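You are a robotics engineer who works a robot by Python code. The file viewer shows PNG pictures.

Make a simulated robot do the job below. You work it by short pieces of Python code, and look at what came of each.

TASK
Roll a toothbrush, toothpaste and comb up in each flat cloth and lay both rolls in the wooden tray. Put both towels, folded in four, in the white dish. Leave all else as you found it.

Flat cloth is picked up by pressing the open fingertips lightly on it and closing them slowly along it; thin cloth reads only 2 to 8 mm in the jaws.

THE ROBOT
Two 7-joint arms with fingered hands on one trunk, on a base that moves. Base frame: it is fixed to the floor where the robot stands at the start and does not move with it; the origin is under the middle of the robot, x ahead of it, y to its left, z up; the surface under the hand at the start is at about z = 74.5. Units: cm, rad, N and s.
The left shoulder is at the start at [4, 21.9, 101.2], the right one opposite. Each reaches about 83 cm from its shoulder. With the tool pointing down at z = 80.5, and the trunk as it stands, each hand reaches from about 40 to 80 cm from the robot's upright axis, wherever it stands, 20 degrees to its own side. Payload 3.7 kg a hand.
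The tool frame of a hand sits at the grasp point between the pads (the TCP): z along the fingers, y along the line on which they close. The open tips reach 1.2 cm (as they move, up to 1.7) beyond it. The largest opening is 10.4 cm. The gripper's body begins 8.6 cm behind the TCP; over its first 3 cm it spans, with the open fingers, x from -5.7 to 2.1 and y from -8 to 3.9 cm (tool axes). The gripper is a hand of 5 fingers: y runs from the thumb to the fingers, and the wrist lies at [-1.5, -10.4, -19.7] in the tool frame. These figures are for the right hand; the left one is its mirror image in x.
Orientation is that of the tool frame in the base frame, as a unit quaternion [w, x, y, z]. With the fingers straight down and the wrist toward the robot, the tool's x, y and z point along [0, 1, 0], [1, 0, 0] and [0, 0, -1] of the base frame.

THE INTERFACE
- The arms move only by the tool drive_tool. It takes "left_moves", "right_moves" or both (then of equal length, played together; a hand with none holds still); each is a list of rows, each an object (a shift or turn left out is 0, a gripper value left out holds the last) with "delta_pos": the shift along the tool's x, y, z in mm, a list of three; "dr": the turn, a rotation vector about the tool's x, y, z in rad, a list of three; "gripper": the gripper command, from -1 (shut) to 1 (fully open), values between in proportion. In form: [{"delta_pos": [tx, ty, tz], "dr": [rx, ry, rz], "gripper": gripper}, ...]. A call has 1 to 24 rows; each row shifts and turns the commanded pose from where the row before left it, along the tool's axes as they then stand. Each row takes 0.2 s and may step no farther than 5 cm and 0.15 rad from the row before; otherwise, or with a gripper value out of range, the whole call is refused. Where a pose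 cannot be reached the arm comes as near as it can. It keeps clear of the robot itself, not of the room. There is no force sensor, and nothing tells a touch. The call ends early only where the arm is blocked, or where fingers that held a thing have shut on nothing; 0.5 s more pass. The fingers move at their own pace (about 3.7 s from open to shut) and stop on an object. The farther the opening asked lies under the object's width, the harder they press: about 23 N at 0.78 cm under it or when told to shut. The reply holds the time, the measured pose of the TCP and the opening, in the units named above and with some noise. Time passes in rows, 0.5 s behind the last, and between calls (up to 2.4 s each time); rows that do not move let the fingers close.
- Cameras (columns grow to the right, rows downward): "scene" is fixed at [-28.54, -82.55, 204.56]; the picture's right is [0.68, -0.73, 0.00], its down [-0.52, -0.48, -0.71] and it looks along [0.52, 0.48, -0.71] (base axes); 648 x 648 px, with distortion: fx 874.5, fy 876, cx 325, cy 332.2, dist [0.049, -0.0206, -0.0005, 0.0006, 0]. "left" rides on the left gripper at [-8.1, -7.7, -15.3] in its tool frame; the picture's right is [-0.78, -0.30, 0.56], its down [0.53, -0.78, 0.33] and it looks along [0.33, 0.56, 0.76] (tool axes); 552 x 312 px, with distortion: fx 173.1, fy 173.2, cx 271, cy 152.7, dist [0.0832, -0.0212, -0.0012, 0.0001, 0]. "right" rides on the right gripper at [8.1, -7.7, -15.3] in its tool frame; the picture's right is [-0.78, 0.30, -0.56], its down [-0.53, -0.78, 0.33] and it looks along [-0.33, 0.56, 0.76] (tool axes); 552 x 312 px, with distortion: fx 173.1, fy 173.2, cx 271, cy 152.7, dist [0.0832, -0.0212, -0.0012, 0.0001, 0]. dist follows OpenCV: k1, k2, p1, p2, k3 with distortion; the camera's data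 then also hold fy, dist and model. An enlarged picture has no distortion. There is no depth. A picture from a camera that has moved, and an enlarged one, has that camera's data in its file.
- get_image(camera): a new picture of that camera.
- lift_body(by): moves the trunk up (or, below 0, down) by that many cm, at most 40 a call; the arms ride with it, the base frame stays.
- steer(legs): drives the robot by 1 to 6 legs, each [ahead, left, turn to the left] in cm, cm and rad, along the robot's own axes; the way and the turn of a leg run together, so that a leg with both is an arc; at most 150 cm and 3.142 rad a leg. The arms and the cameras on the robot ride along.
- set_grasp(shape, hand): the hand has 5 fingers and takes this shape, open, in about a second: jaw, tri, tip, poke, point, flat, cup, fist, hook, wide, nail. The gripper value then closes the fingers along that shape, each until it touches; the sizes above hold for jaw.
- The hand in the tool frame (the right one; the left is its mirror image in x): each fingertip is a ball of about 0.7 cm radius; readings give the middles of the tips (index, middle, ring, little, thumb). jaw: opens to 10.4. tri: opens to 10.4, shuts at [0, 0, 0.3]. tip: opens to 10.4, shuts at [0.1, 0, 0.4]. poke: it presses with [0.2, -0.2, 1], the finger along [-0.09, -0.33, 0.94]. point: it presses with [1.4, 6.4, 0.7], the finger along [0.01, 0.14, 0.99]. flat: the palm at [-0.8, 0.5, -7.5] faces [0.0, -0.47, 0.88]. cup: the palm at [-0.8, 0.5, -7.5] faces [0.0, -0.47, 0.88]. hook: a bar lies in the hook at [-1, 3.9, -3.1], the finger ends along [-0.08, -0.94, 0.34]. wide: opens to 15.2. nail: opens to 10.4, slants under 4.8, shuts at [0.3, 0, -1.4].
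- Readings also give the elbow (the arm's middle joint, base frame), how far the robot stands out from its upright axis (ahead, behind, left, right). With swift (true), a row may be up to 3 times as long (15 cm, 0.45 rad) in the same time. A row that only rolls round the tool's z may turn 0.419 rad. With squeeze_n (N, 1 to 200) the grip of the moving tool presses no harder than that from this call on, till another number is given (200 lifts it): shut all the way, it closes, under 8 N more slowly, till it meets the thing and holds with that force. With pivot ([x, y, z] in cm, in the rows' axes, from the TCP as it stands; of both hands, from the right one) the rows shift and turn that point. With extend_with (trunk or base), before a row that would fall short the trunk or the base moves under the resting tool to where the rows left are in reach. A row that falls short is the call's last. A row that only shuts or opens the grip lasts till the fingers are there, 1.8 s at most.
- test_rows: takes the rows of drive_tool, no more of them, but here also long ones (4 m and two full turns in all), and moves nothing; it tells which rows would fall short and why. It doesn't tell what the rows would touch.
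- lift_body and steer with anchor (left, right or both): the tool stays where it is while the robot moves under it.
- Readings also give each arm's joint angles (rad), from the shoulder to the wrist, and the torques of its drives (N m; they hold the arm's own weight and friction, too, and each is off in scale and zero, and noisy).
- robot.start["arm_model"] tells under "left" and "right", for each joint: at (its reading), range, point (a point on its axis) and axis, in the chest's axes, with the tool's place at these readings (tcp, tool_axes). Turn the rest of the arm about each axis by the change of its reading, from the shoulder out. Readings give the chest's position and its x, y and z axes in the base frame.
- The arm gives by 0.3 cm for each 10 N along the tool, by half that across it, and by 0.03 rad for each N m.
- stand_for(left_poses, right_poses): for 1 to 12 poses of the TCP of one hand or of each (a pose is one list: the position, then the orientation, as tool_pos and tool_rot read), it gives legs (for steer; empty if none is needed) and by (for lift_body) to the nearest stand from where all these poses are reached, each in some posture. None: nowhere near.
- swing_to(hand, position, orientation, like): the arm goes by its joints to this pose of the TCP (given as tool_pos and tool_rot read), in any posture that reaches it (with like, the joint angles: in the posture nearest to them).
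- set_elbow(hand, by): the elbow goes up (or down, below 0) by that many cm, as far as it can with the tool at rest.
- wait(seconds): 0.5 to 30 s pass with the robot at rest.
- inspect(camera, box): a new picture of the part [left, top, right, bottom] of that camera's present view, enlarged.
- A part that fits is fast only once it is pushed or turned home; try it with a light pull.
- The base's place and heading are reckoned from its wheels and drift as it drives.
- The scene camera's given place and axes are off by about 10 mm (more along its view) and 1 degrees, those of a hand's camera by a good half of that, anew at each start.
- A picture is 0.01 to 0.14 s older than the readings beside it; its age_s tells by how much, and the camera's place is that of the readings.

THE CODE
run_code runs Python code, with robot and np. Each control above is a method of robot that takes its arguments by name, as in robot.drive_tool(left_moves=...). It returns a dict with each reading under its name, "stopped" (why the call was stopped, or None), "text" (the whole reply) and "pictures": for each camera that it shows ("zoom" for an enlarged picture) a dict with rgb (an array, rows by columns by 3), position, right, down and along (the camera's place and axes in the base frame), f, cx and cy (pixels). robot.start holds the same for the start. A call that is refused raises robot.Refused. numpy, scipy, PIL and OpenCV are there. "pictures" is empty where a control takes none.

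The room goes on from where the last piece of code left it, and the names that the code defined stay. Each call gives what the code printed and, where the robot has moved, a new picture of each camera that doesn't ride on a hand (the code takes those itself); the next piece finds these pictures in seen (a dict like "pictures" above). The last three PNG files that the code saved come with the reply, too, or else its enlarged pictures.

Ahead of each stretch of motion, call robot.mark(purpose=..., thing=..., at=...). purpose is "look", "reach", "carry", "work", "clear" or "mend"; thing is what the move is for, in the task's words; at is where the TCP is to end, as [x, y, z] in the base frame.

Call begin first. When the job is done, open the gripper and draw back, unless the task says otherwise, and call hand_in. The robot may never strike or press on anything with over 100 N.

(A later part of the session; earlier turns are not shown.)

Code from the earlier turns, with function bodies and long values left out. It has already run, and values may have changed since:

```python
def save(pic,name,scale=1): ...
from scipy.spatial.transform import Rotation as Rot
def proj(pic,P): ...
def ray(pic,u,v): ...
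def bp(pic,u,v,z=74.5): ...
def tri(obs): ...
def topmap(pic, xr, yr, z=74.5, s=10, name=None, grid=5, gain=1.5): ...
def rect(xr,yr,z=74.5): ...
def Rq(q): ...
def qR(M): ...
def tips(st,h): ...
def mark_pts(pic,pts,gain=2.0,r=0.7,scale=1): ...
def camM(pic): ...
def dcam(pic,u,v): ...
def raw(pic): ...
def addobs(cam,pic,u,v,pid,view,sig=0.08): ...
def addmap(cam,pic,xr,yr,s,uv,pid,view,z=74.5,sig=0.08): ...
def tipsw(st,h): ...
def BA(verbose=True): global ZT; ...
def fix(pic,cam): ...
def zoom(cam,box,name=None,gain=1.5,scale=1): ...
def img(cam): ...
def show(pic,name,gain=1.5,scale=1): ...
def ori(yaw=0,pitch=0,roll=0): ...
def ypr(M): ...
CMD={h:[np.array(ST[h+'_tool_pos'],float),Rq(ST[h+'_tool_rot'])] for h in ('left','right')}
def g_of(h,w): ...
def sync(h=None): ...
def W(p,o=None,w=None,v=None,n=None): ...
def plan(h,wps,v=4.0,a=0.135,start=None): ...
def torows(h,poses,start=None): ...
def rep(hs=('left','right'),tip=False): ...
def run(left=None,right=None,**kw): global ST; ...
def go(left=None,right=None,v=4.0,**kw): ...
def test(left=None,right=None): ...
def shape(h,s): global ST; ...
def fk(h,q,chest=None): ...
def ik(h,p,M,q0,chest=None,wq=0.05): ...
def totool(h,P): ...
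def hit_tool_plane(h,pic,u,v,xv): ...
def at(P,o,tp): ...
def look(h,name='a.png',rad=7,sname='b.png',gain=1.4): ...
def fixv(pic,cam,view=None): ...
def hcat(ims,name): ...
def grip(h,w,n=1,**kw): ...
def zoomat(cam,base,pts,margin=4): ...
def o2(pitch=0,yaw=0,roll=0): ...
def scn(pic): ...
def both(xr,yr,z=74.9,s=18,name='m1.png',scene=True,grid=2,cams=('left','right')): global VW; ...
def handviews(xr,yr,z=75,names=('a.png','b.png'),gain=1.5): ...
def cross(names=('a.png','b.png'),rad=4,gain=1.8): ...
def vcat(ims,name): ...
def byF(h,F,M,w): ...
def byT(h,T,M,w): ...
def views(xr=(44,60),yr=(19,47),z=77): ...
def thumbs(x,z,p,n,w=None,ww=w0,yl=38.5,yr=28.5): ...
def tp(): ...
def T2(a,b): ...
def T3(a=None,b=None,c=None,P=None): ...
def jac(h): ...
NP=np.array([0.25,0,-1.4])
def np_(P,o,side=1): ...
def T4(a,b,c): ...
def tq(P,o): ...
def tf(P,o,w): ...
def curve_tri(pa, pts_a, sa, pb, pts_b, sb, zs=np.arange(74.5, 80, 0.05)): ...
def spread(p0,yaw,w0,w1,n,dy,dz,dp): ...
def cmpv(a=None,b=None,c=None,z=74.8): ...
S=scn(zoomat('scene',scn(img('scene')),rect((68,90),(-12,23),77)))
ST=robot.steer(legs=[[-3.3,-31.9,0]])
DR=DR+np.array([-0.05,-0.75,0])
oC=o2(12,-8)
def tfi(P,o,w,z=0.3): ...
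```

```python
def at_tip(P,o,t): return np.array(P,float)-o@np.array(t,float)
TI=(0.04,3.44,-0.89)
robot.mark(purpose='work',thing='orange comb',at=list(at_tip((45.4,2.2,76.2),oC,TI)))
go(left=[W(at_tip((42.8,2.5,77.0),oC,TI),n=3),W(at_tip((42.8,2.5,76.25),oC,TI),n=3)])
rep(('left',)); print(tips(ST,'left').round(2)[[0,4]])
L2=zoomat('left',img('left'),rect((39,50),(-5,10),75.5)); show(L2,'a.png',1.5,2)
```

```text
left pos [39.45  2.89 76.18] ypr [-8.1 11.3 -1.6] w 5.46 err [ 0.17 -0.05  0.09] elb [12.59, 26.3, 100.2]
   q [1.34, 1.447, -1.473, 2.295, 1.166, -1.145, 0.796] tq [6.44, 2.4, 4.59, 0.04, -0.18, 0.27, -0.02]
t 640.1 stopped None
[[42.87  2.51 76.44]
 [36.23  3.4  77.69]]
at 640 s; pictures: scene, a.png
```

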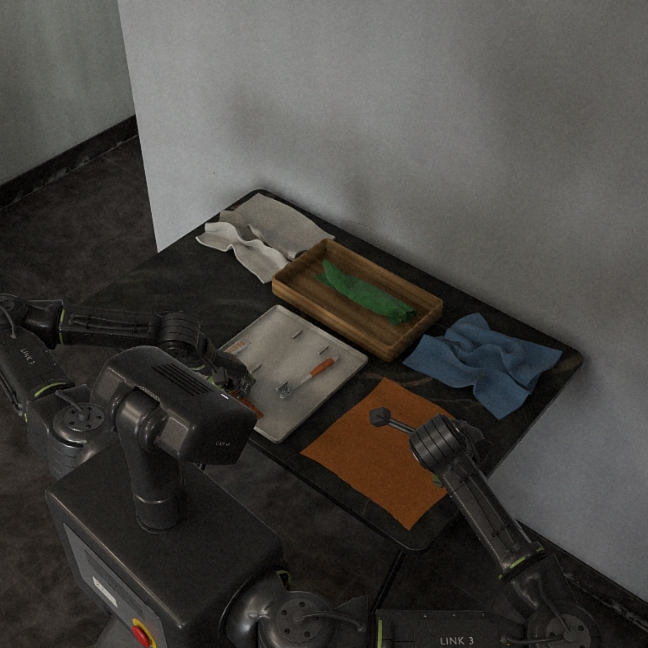

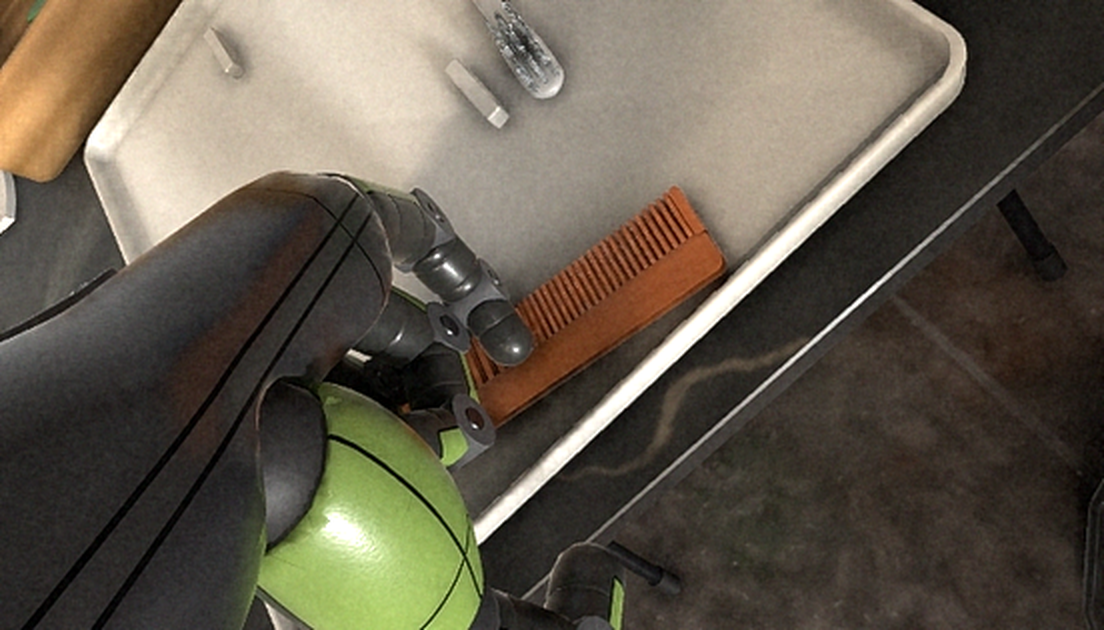

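```python
go(left=[W(at_tip((45.4,2.3,76.25),oC,TI),n=5)])
rep(('left',))
robot.mark(purpose='reach',thing='orange comb',at=list(np_((45.4,2.3,75.9),o2(0,-6),-1)))
go(left=[W(at_tip((45.6,2.3,77.6),oC,TI),n=2),W(np_((45.4,2.3,78.4),o2(0,-6),-1),o2(0,-6),w=3.7,n=4)])
rep(('left',)); print(tips(ST,'left').round(2)[[0,4]])
both((38,58),(-8,18),z=75.5,s=22,name='m1.png',cams=('left',))
```

```text
left pos [41.96  2.64 76.27] ypr [-8.2 11.6 -1.8] w 5.48 err [ 0.08 -0.1   0.18] elb [14.8, 25.79, 99.68]
   q [1.346, 1.374, -1.457, 2.206, 1.19, -1.157, 0.766] tq [7.43, 1.95, 4.45, -0.49, -0.28, -0.01, -0.06]
t 641.5 stopped None
left pos [45.51  2.51 76.97] ypr [-5.8  0.1 -0.1] w 3.71 err [ 0.08 -0.04 -0.03] elb [14.7, 25.9, 99.4]
   q [1.3, 1.377, -1.449, 2.238, 0.946, -1.047, 0.913] tq [8.93, 3.04, 6.57, -0.06, -0.61, 0.48, -0.02]
t 643.3 stopped None
[[47.98  2.05 78.39]
 [42.88  2.71 78.58]]
at 643 s; pictures: scene, m1.png
```

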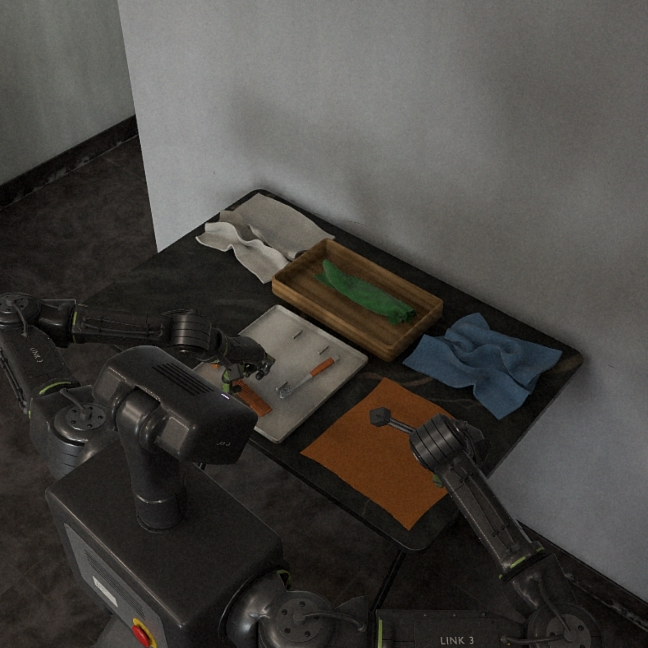

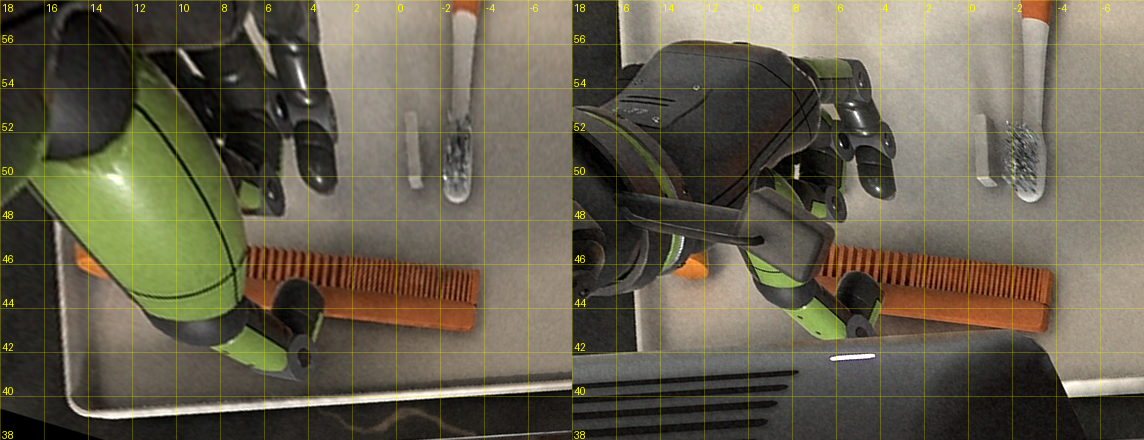

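```python
oC=o2(0,-6.3)
go(left=[W(np_((44.85,2.2,76.5),oC,-1),oC,n=3),W(np_((44.85,2.2,75.8),oC,-1),n=2)])
rep(('left',)); print(tips(ST,'left').round(2)[[0,4]])
L2=zoomat('left',img('left'),rect((39,51),(-5,10),75.5)); show(L2,'a.png',1.5,2)
```

```text
left pos [45.03  2.35 74.48] ypr [-6.3  0.4 -0.3] w 3.71 err [ 0.15 -0.1   0.08] elb [14.79, 25.8, 99.29]
   q [1.323, 1.372, -1.564, 2.232, 0.869, -0.984, 0.956] tq [7.21, 2.84, 4.64, 0.14, -0.31, 0.15, -0.05]
t 644.8 stopped None
[[47.46  1.87 75.94]
 [42.45  2.47 75.94]]
at 645 s; pictures: scene, a.png
```

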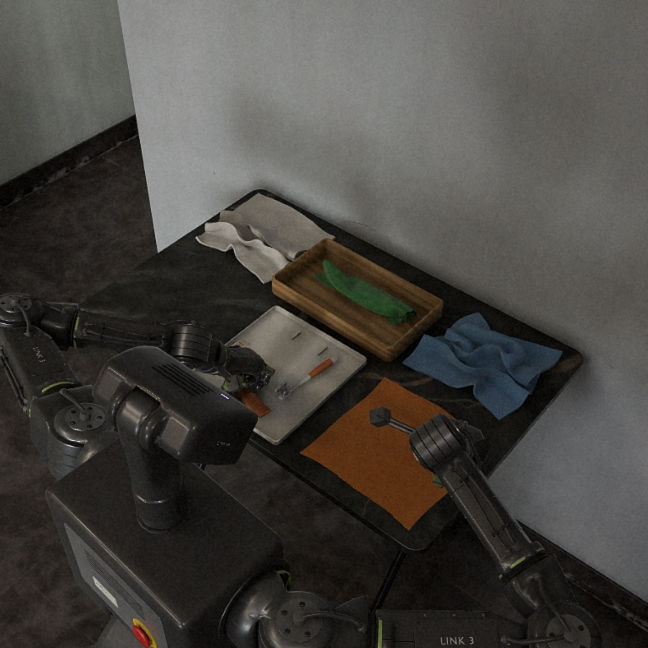

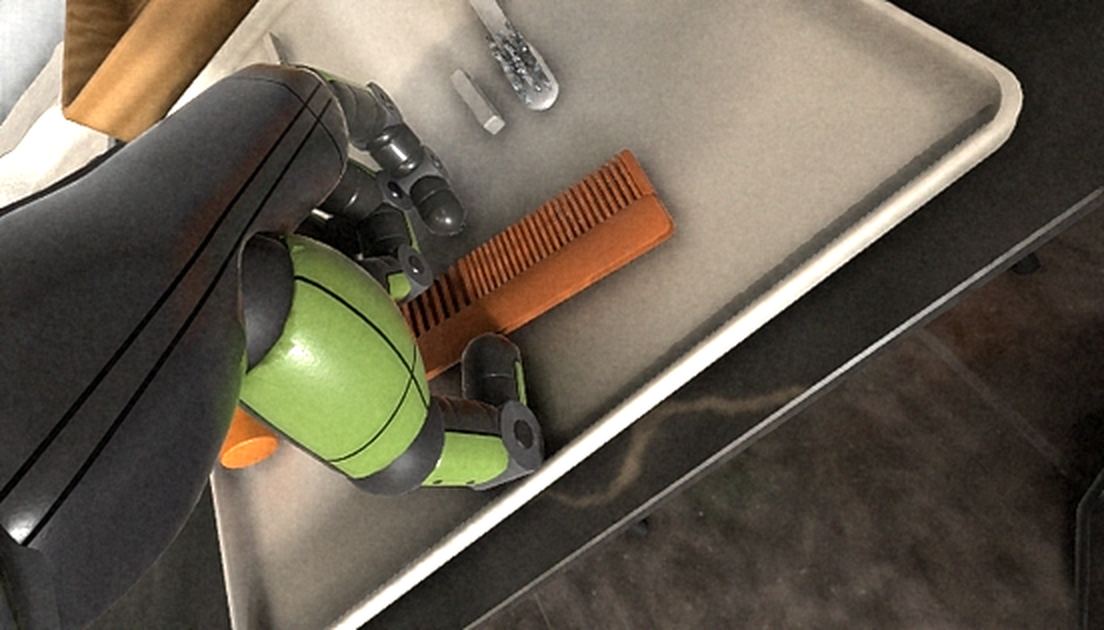

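```python
grip('left',0,n=5,squeeze_n=5)
rep(('left',))
robot.mark(purpose='carry',thing='orange comb',at=[52,-26.5,74.6])
go(left=[W(CMD['left'][0]+[0,0,4.0],n=5)])
rep(('left',)); print(tips(ST,'left').round(2)[[0,4]])
L2=zoomat('left',img('left'),rect((39,51),(-5,10),79)); show(L2,'a.png',1.5,2)
```

```text
left pos [44.96  2.36 74.46] ypr [-6.5  0.1 -0.1] w 2.44 err [ 0.08 -0.09  0.06] elb [14.71, 25.9, 99.31]
   q [1.319, 1.375, -1.564, 2.238, 0.86, -0.981, 0.962] tq [7.88, 2.61, 5.05, -0.04, -0.37, 0.09, -0.05]
t 646.9 stopped None
left pos [44.92  2.36 78.33] ypr [-6.5  0.1 -0.1] w 2.39 err [ 0.04 -0.09 -0.07] elb [14.31, 26.01, 100.09]
   q [1.389, 1.395, -1.496, 2.264, 0.991, -1.066, 0.899] tq [9.7, 1.54, 6.53, -0.79, -0.51, 0.32, -0.09]
t 648.2 stopped None
[[46.74  1.97 79.7 ]
 [42.9   2.33 79.79]]
at 648 s; pictures: scene, a.png
```

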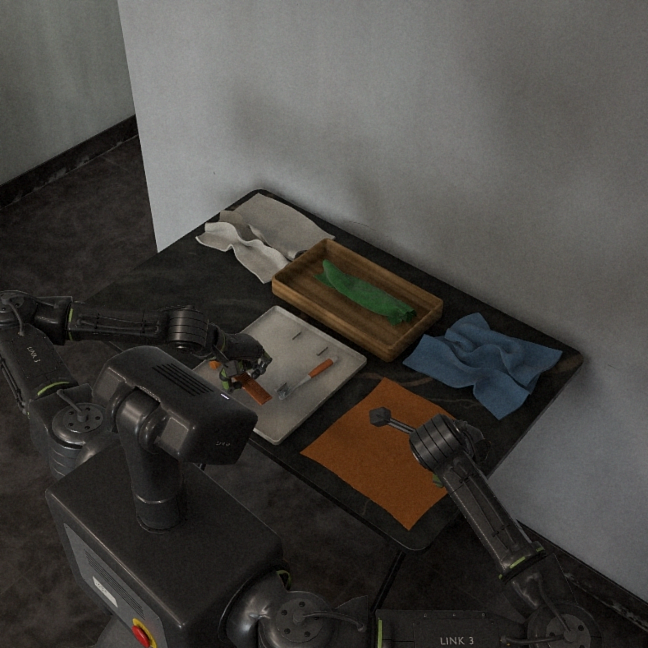

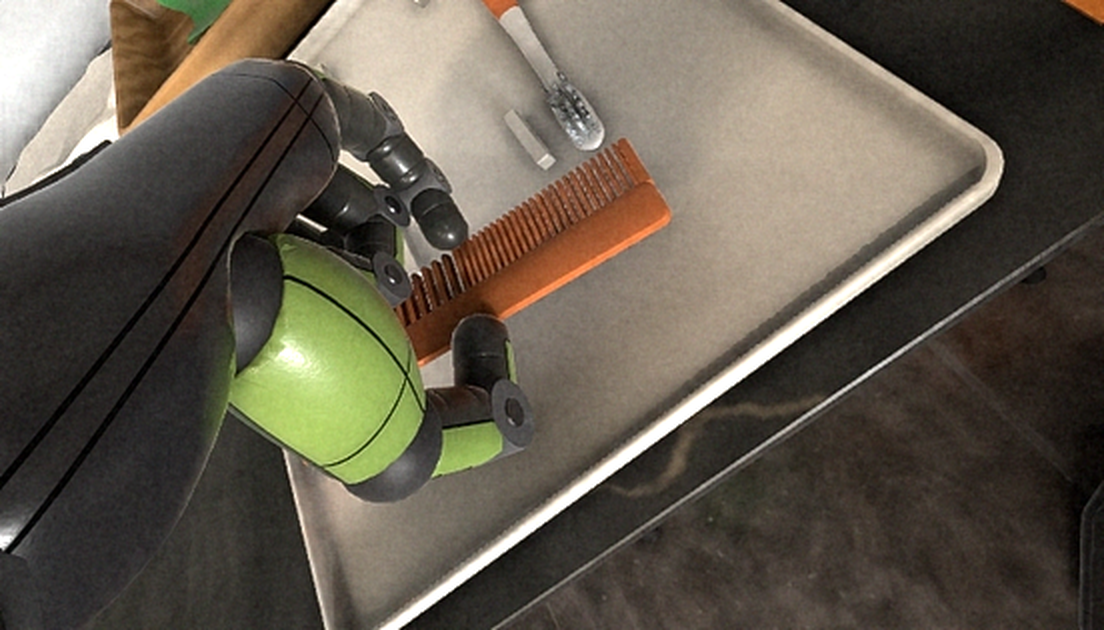

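```python
oP=o2(0,2.3)
lp=[W(np_((47.5,-6,82.0),o2(0,-4),-1),o2(0,-4),n=4),W(np_((52.0,-22,80.5),o2(0,1),-1),o2(0,1),n=5),W(np_((52.5,-26.5,77.6),oP,-1),oP,n=3),W(np_((52.5,-26.5,75.85),oP,-1),n=3)]
rp=[W((47,-46,87),o2(0,35),n=4),W((46,-49,86),o2(0,55),n=5),W(None,n=3),W(None,n=3)]
test(lp,rp)
go(left=lp,right=rp)
rep(); print(tips(ST,'left').round(2)[[0,4]])
both((40,64),(-41,-12),z=75.2,s=18,name='m1.png')
```

```text
every row is in reach
left fingertips at the last pose, as now bent (base frame): [[54.4, -26.4, 75.8], [52.2, -25.4, 80.1], [51.8, -23.8, 80.8], [51.8, -22.6, 81.3], [50.5, -26.6, 75.9]]
right fingertips at the last pose, as now bent (base frame): [[46.5, -46.7, 85.6], [48.0, -47.8, 85.6], [47.7, -51.0, 91.5], [48.5, -51.7, 92.2], [44.8, -50.8, 85.7]]
left pos [ 52.61 -26.28  74.4 ] ypr [ 2.1 -0.1 -0.1] w 2.38 err [ 0.12 -0.03 -0.05] elb [36.8, 3.89, 95.2]
   q [1.37, 0.34, -1.571, 1.805, 0.723, -1.51, 1.529] tq [16.1, 0.23, 6.65, 0.38, -0.85, -0.1, -0.02]
right pos [ 46.05 -49.04  86.03] ypr [54.9 -0.1  0.1] w 2.73 err [ 0.05 -0.04  0.03] elb [20.01, -77.7, 99.61]
   q [1.384, 1.21, -1.19, 2.028, 1.698, -1.143, -0.157] tq [13.94, 1.42, 6.22, 0.23, 0.15, 0.99, 0.19]
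t 652.3 stopped None
[[ 54.46 -26.39  75.77]
 [ 50.61 -26.61  75.86]]
at 652 s; pictures: scene, m1.png
```

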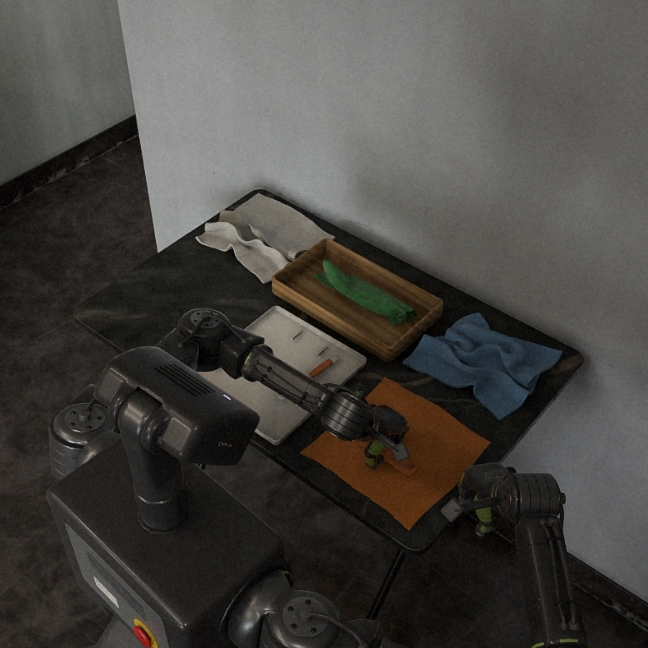

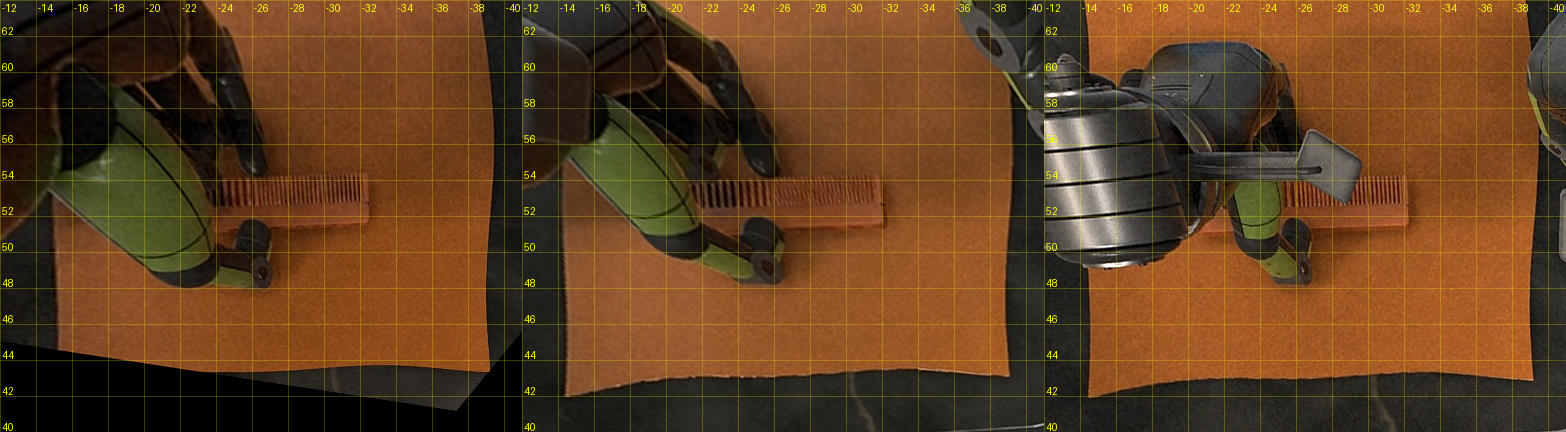

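```python
go(left=[W(np_((52.5,-26.5,75.72),oP,-1),n=1),W(None,w=3.6,n=4)])
robot.mark(purpose='reach',thing='orange toothbrush',at=list(np_((58.8,-3.05,75.9),o2(0,-92),-1)))
oB=o2(0,-92)
lp=[W(np_((52.5,-26.5,78.5),oP,-1),n=3),W(np_((54.5,-17,82),o2(0,-35),-1),o2(0,-35),w=2.8,n=5),W(np_((58.3,-4.5,81),o2(0,-80),-1),o2(0,-80),n=6),W(np_((58.8,-3.05,78.6),oB,-1),oB,n=3)]
test(lp)
go(left=lp)
rep(('left',)); print(tips(ST,'left').round(2)[[0,4]])
both((46,68),(-10,8),z=75.7,s=24,name='m1.png',cams=('left',))
both((42,62),(-41,-12),z=75.2,s=18,name='m2.png',cams=('right',))
```

```text
every row is in reach
left fingertips at the last pose, as now bent (base frame): [[58.8, -5.6, 78.5], [60.0, -2.7, 81.9], [61.6, -2.5, 82.7], [62.8, -2.4, 83.3], [59.1, -0.5, 78.6]]
left pos [59.12 -3.26 77.15] ypr [-91.9   0.1   0.1] w 2.87 err [ 0.07 -0.2  -0.05] elb [32.21, 13.82, 96.51]
   q [1.363, 0.686, -1.297, 1.009, 1.984, -1.44, -1.344] tq [17.96, 1.11, 5.82, 0.08, 0.64, 0.19, 0.01]
t 658.9 stopped None
[[58.88 -5.44 78.48]
 [59.04 -1.01 78.7 ]]
at 659 s; pictures: scene, m1.png, m2.png
```

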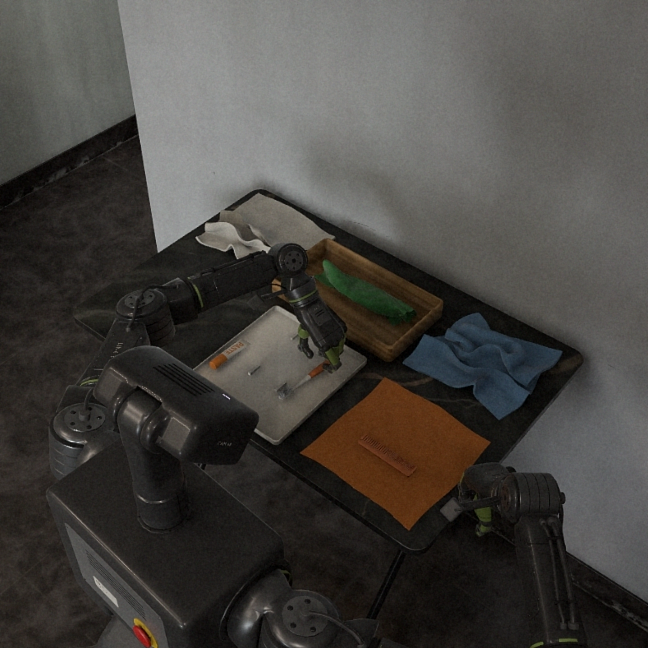

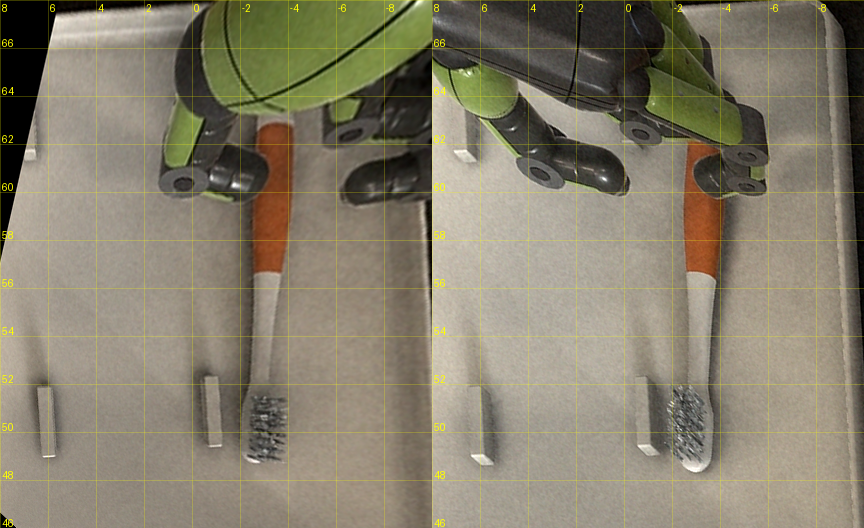

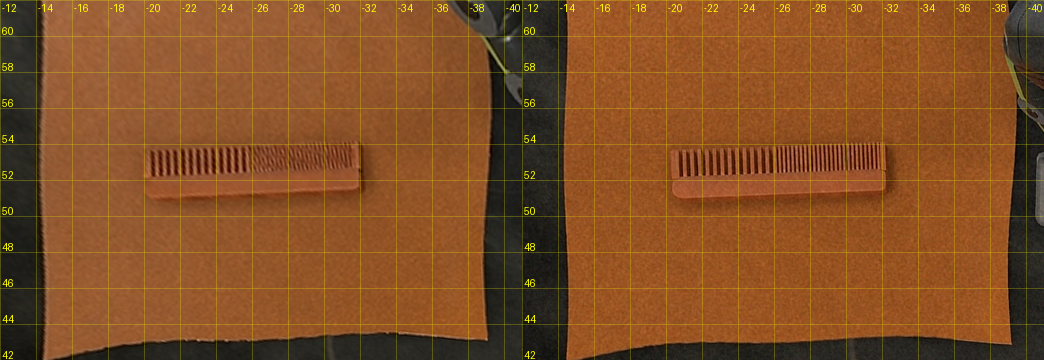

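```python
go(left=[W(np_((58.5,-3.15,76.6),oB,-1),n=3),W(np_((58.5,-3.15,75.85),oB,-1),n=2)])
rep(('left',)); print(tips(ST,'left').round(2)[[0,4]])
L2=zoomat('left',img('left'),rect((48,66),(-9,3),75.5)); show(L2,'a.png',1.5,2)
```

```text
left pos [58.82 -3.39 74.59] ypr [-91.9   0.    0.2] w 2.87 err [ 0.07 -0.23  0.14] elb [31.89, 13.7, 95.21]
   q [1.311, 0.684, -1.29, 1.009, 1.972, -1.401, -1.37] tq [16.39, 2.19, 4.94, -0.07, 0.33, 0.05, -0.07]
t 660.3 stopped None
[[58.48 -5.44 76.01]
 [58.74 -1.14 76.14]]
at 660 s; pictures: scene, a.png
```

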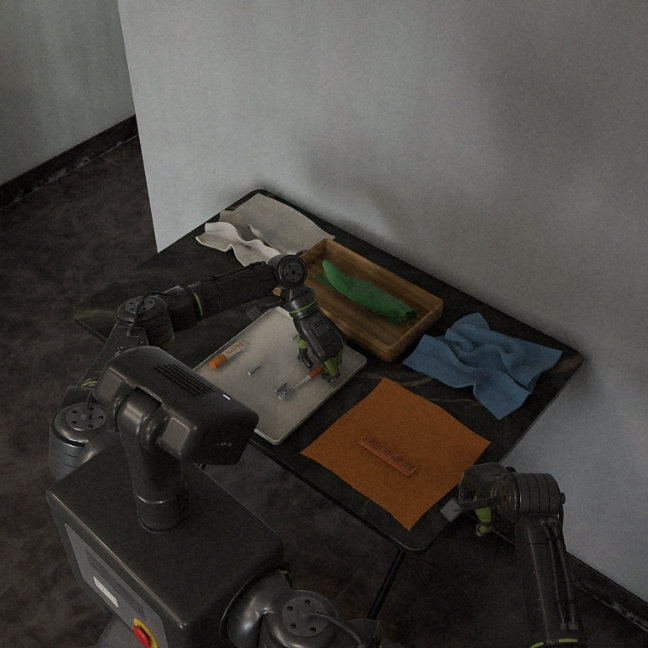

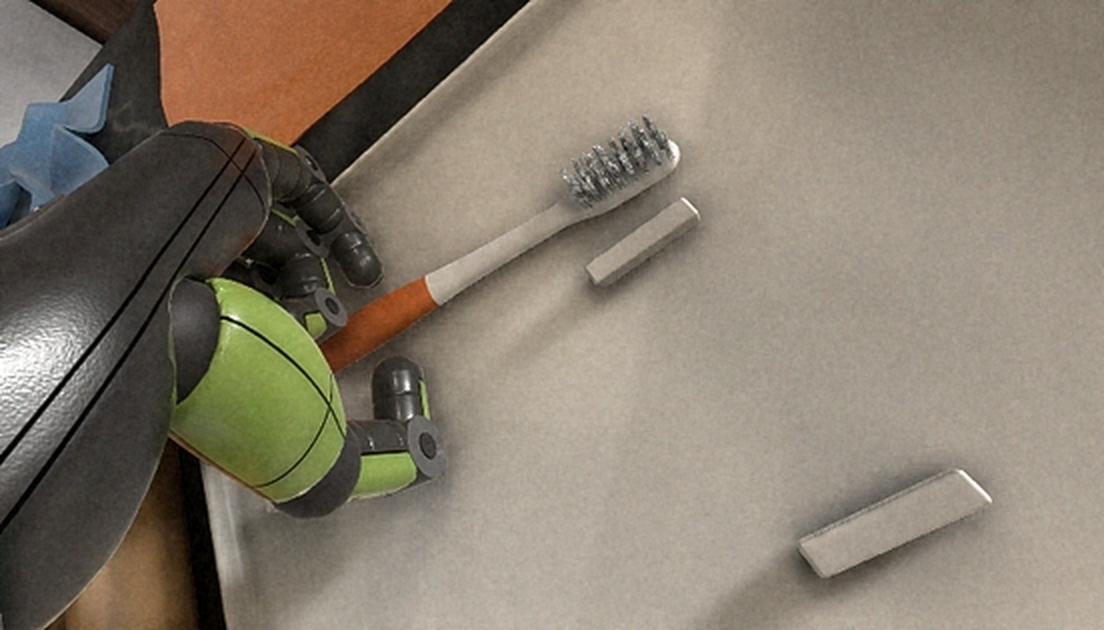

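```python
grip('left',0,n=6,squeeze_n=8)
rep(('left',))
robot.mark(purpose='carry',thing='orange toothbrush',at=[52.6,-24.3,75.0])
go(left=[W(CMD['left'][0]+[0,0,4.0],n=5)])
rep(('left',)); print(tips(ST,'left').round(2)[[0,4]])
L2,R2,s2=views((46,67),(-9,3),79)
```

```text
left pos [58.82 -3.29 74.64] ypr [-91.9   0.    0.2] w 0.77 err [ 0.07 -0.13  0.19] elb [31.89, 13.7, 95.21]
   q [1.312, 0.684, -1.29, 1.009, 1.972, -1.405, -1.37] tq [15.81, 0.87, 4.62, 0.42, 0.45, 0.21, -0.06]
t 663.4 stopped None
left pos [58.77 -3.31 78.33] ypr [-91.9   0.1   0.1] w 0.72 err [ 0.02 -0.15 -0.12] elb [31.99, 14.21, 97.1]
   q [1.382, 0.702, -1.302, 1.04, 1.993, -1.445, -1.319] tq [18.59, 0.62, 6.08, 0.04, 0.74, 0.06, -0.08]
t 664.9 stopped None
[[58.4  -4.1  79.66]
 [58.54 -1.76 79.79]]
at 665 s; pictures: scene, a.png, b.png, c.png
```

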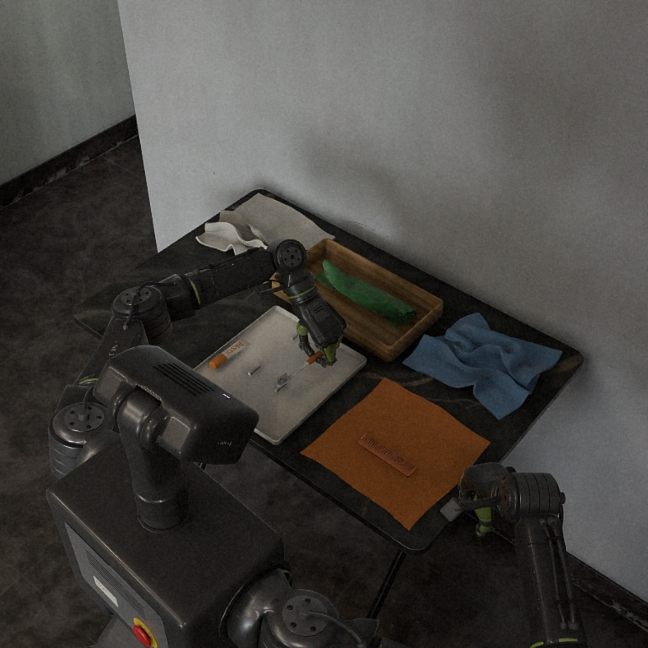

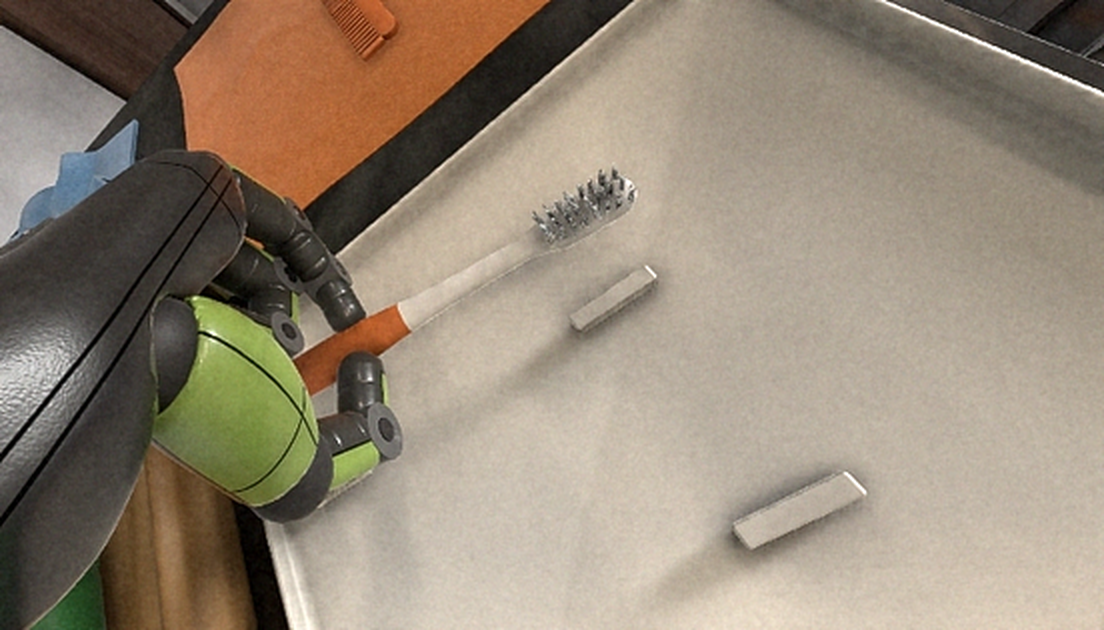

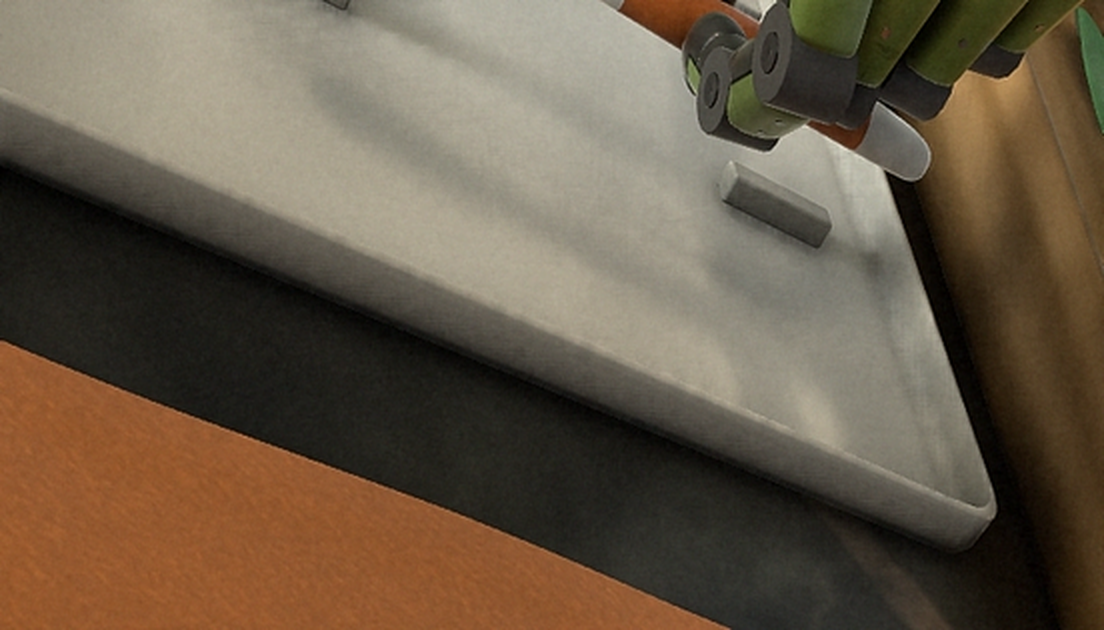

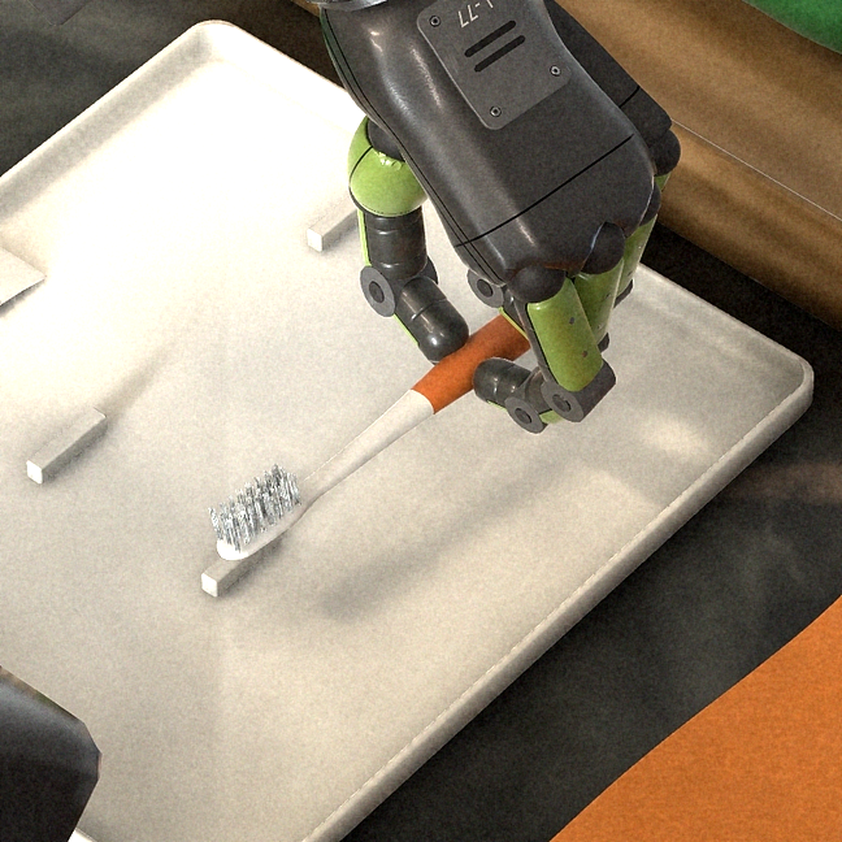

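```python
lp=[W(np_((57.5,-7,82),o2(0,-75),-1),o2(0,-75),n=3),W(np_((54,-19,81.5),o2(0,-25),-1),o2(0,-25),n=7),W(np_((52.65,-24.4,78.4),oP,-1),oP,n=4),W(np_((52.65,-24.4,76.8),oP,-1),n=2)]
go(left=lp)
rep(('left',)); print(tips(ST,'left').round(2)[[0,4]])
both((46,60),(-39,-14),z=76.0,s=20,name='m1.png')
L2,R2,s2=views((48,57),(-37,-16),76)
```

```text
left pos [ 52.68 -24.18  75.33] ypr [ 2.2 -0.2  0.1] w 0.58 err [ 0.04 -0.03 -0.07] elb [36.51, 5.81, 96.79]
   q [1.422, 0.403, -1.602, 1.85, 0.764, -1.484, 1.534] tq [16.16, -0.54, 6.82, -0.33, -0.77, 0.1, -0.1]
t 669.3 stopped None
[[ 53.42 -24.67  76.57]
 [ 51.26 -24.55  76.8 ]]
at 669 s; pictures: scene, a.png, b.png, c.png
```

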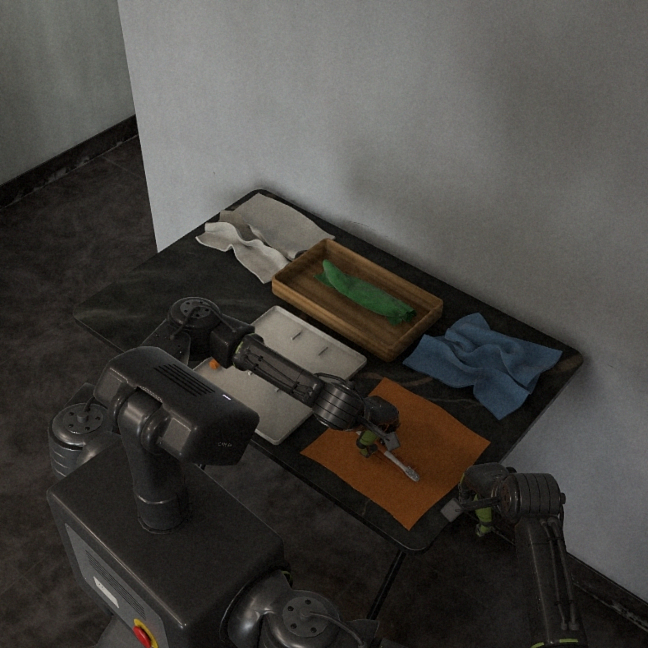

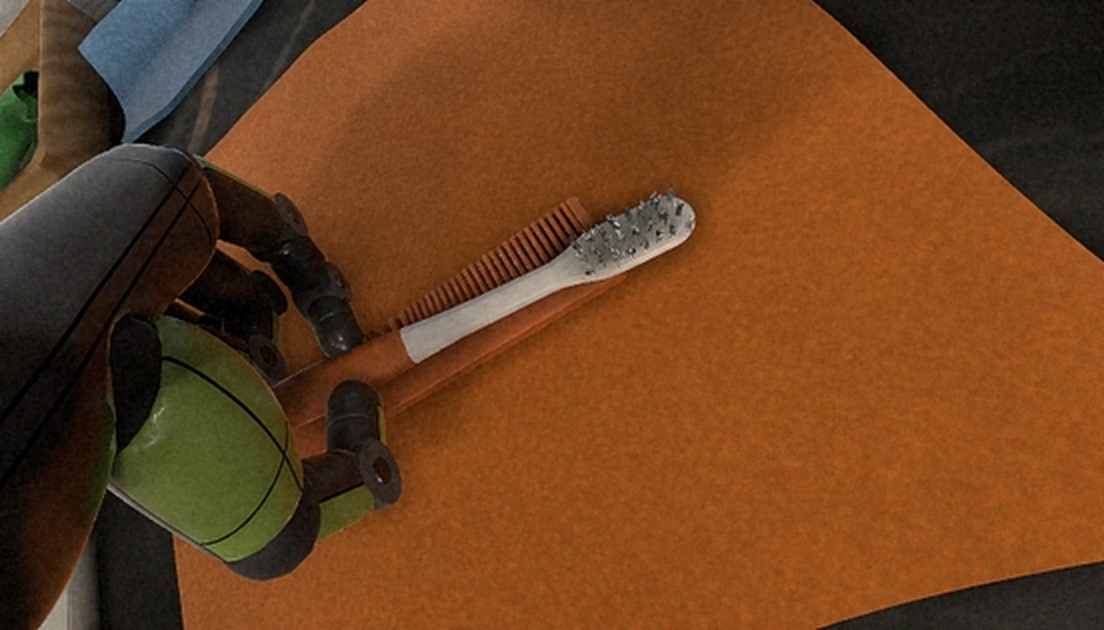

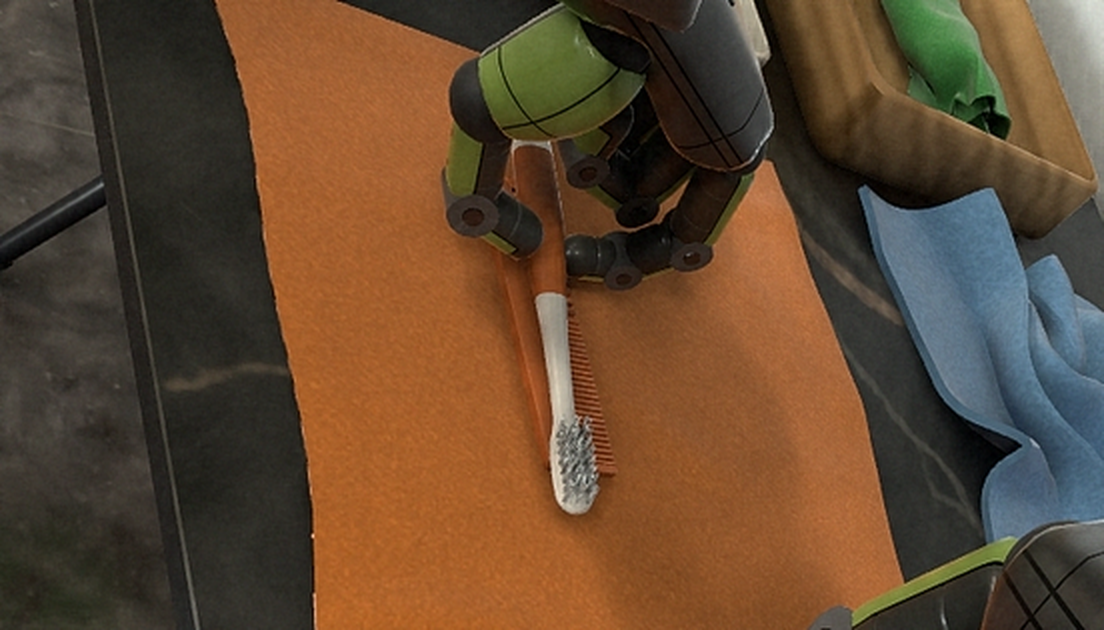

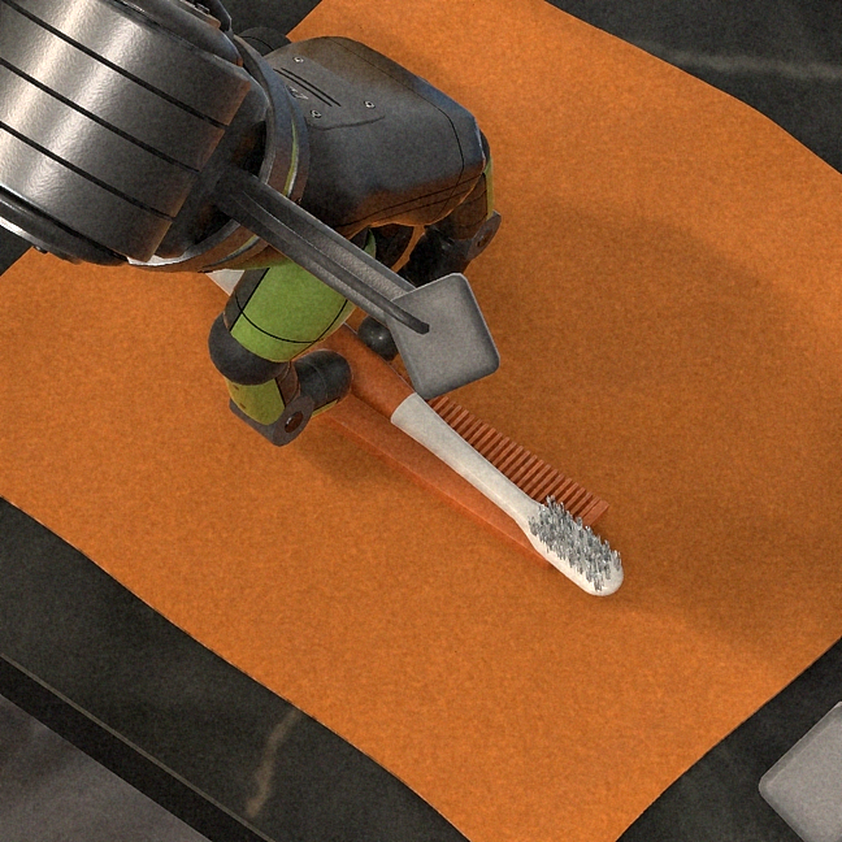

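```python
oP2=o2(0,6)
go(left=[W(np_((52.7,-24.5,76.35),oP2,-1),oP2,n=3),W(None,w=2.8,n=5)])
rep(('left',))
robot.mark(purpose='reach',thing='orange toothpaste',at=[50.5,16.5,78])
oT=o2(0,-90)@Rot.from_euler('X',-0,degrees=True).as_matrix()
go(left=[W(np_((52.7,-24.5,79.8),oP2,-1),n=4)])
L2,R2,s2=views((48,57),(-37,-16),76)
```

```text
left pos [ 52.73 -24.33  74.88] ypr [ 5.8 -0.   0.2] w 2.82 err [ 0.06 -0.08 -0.07] elb [36.72, 5.0, 96.39]
   q [1.412, 0.375, -1.6, 1.827, 0.757, -1.527, 1.585] tq [16.55, -0.07, 6.61, -0.13, -0.79, -0.08, -0.03]
t 671.7 stopped None
at 673 s; pictures: scene, a.png, b.png, c.png
```

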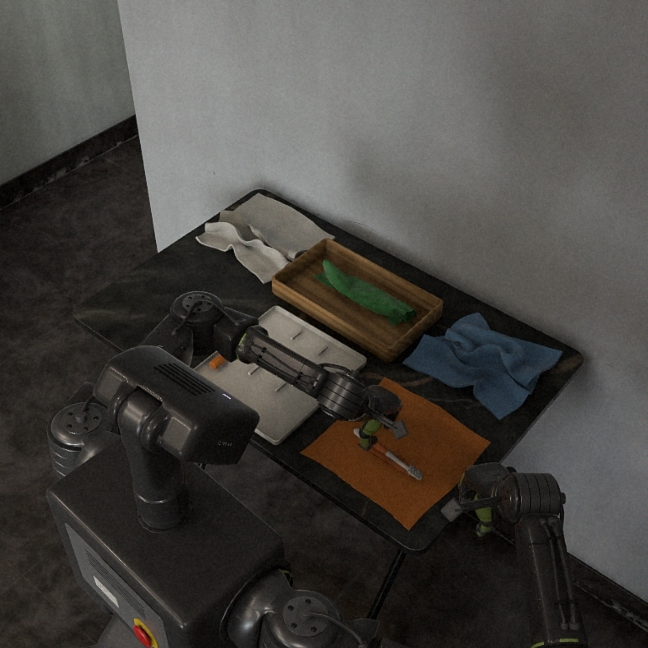

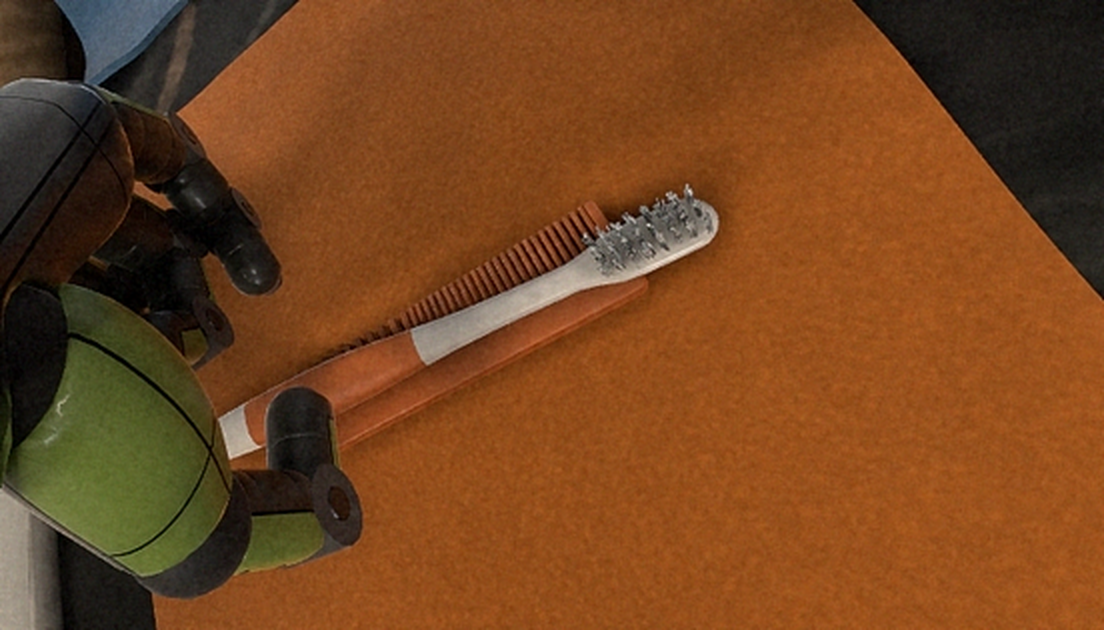

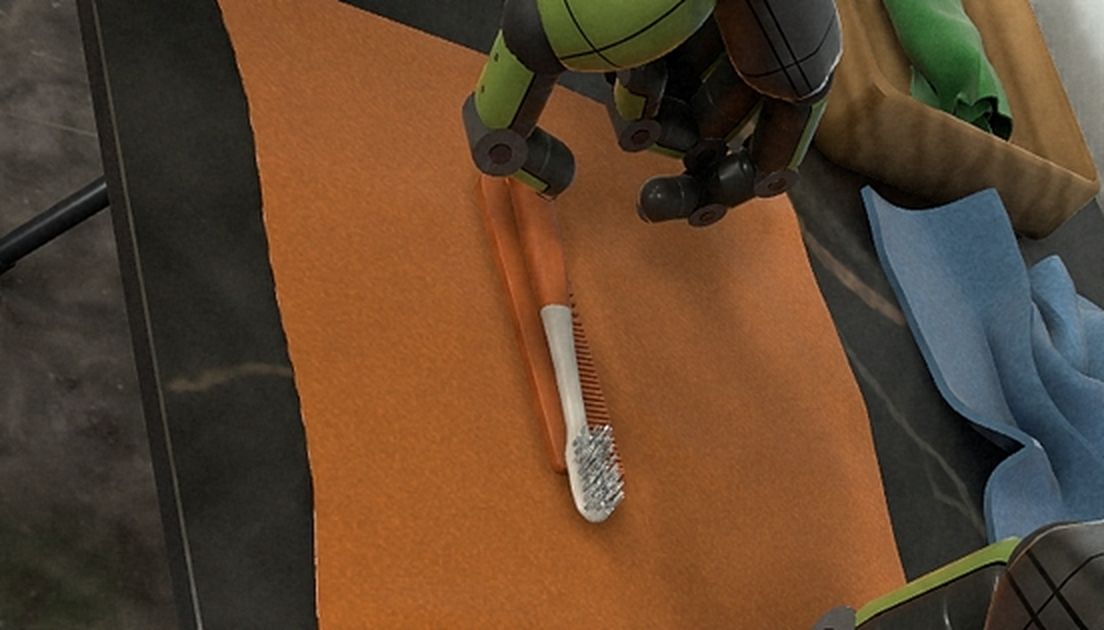

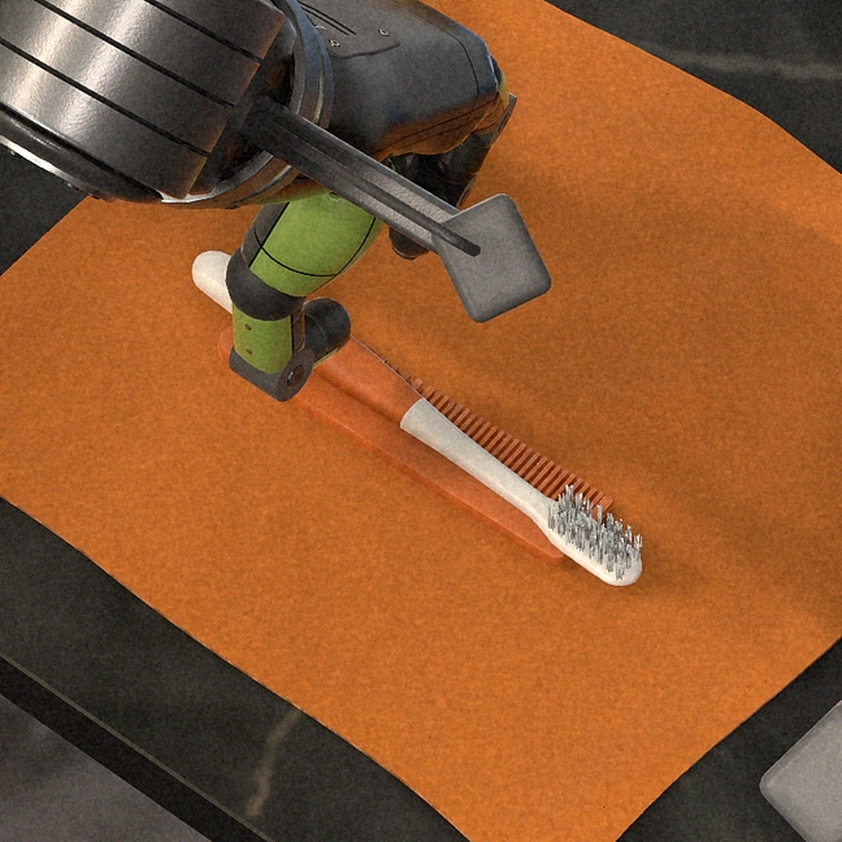

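```python
oT=ori(-85,10)
lp=[W(np_((52.5,-15,83),o2(0,-25),-1),o2(0,-25),w=5.5,n=4),W(at_tip((50.5,6,83),ori(-70,7),TI),ori(-70,7),n=6),W(at_tip((50.2,12.95,79.2),oT,TI),oT,n=4)]
test(lp+[W(at_tip((50.2,12.95,77.2),oT,TI),oT),W(np_((46.6,9.6,75.8),o2(0,-87),-1),o2(0,-87))])
go(left=lp)
rep(('left',)); print(tips(ST,'left').round(2)[[0,4]])
both((40,60),(2,20),z=76.2,s=26,name='m1.png',cams=('left',))
```

```text
every row is in reach
left fingertips at the last pose, as now bent (base frame): [[46.8, 7.4, 75.7], [47.7, 10.0, 79.0], [49.4, 10.4, 79.9], [50.5, 10.5, 80.5], [46.6, 11.7, 75.8]]
left pos [49.96 16.39 78.89] ypr [-85.2   9.8   0.1] w 5.5 err [ 0.11 -0.09 -0.03] elb [21.4, 23.31, 99.6]
   q [1.408, 1.152, -1.368, 1.227, 1.96, -1.525, -1.426] tq [13.94, 1.63, 6.34, -0.51, 0.5, -0.05, -0.01]
t 676.8 stopped None
[[50.17 12.94 79.2 ]
 [49.63 19.8  80.35]]
at 677 s; pictures: scene, m1.png
```

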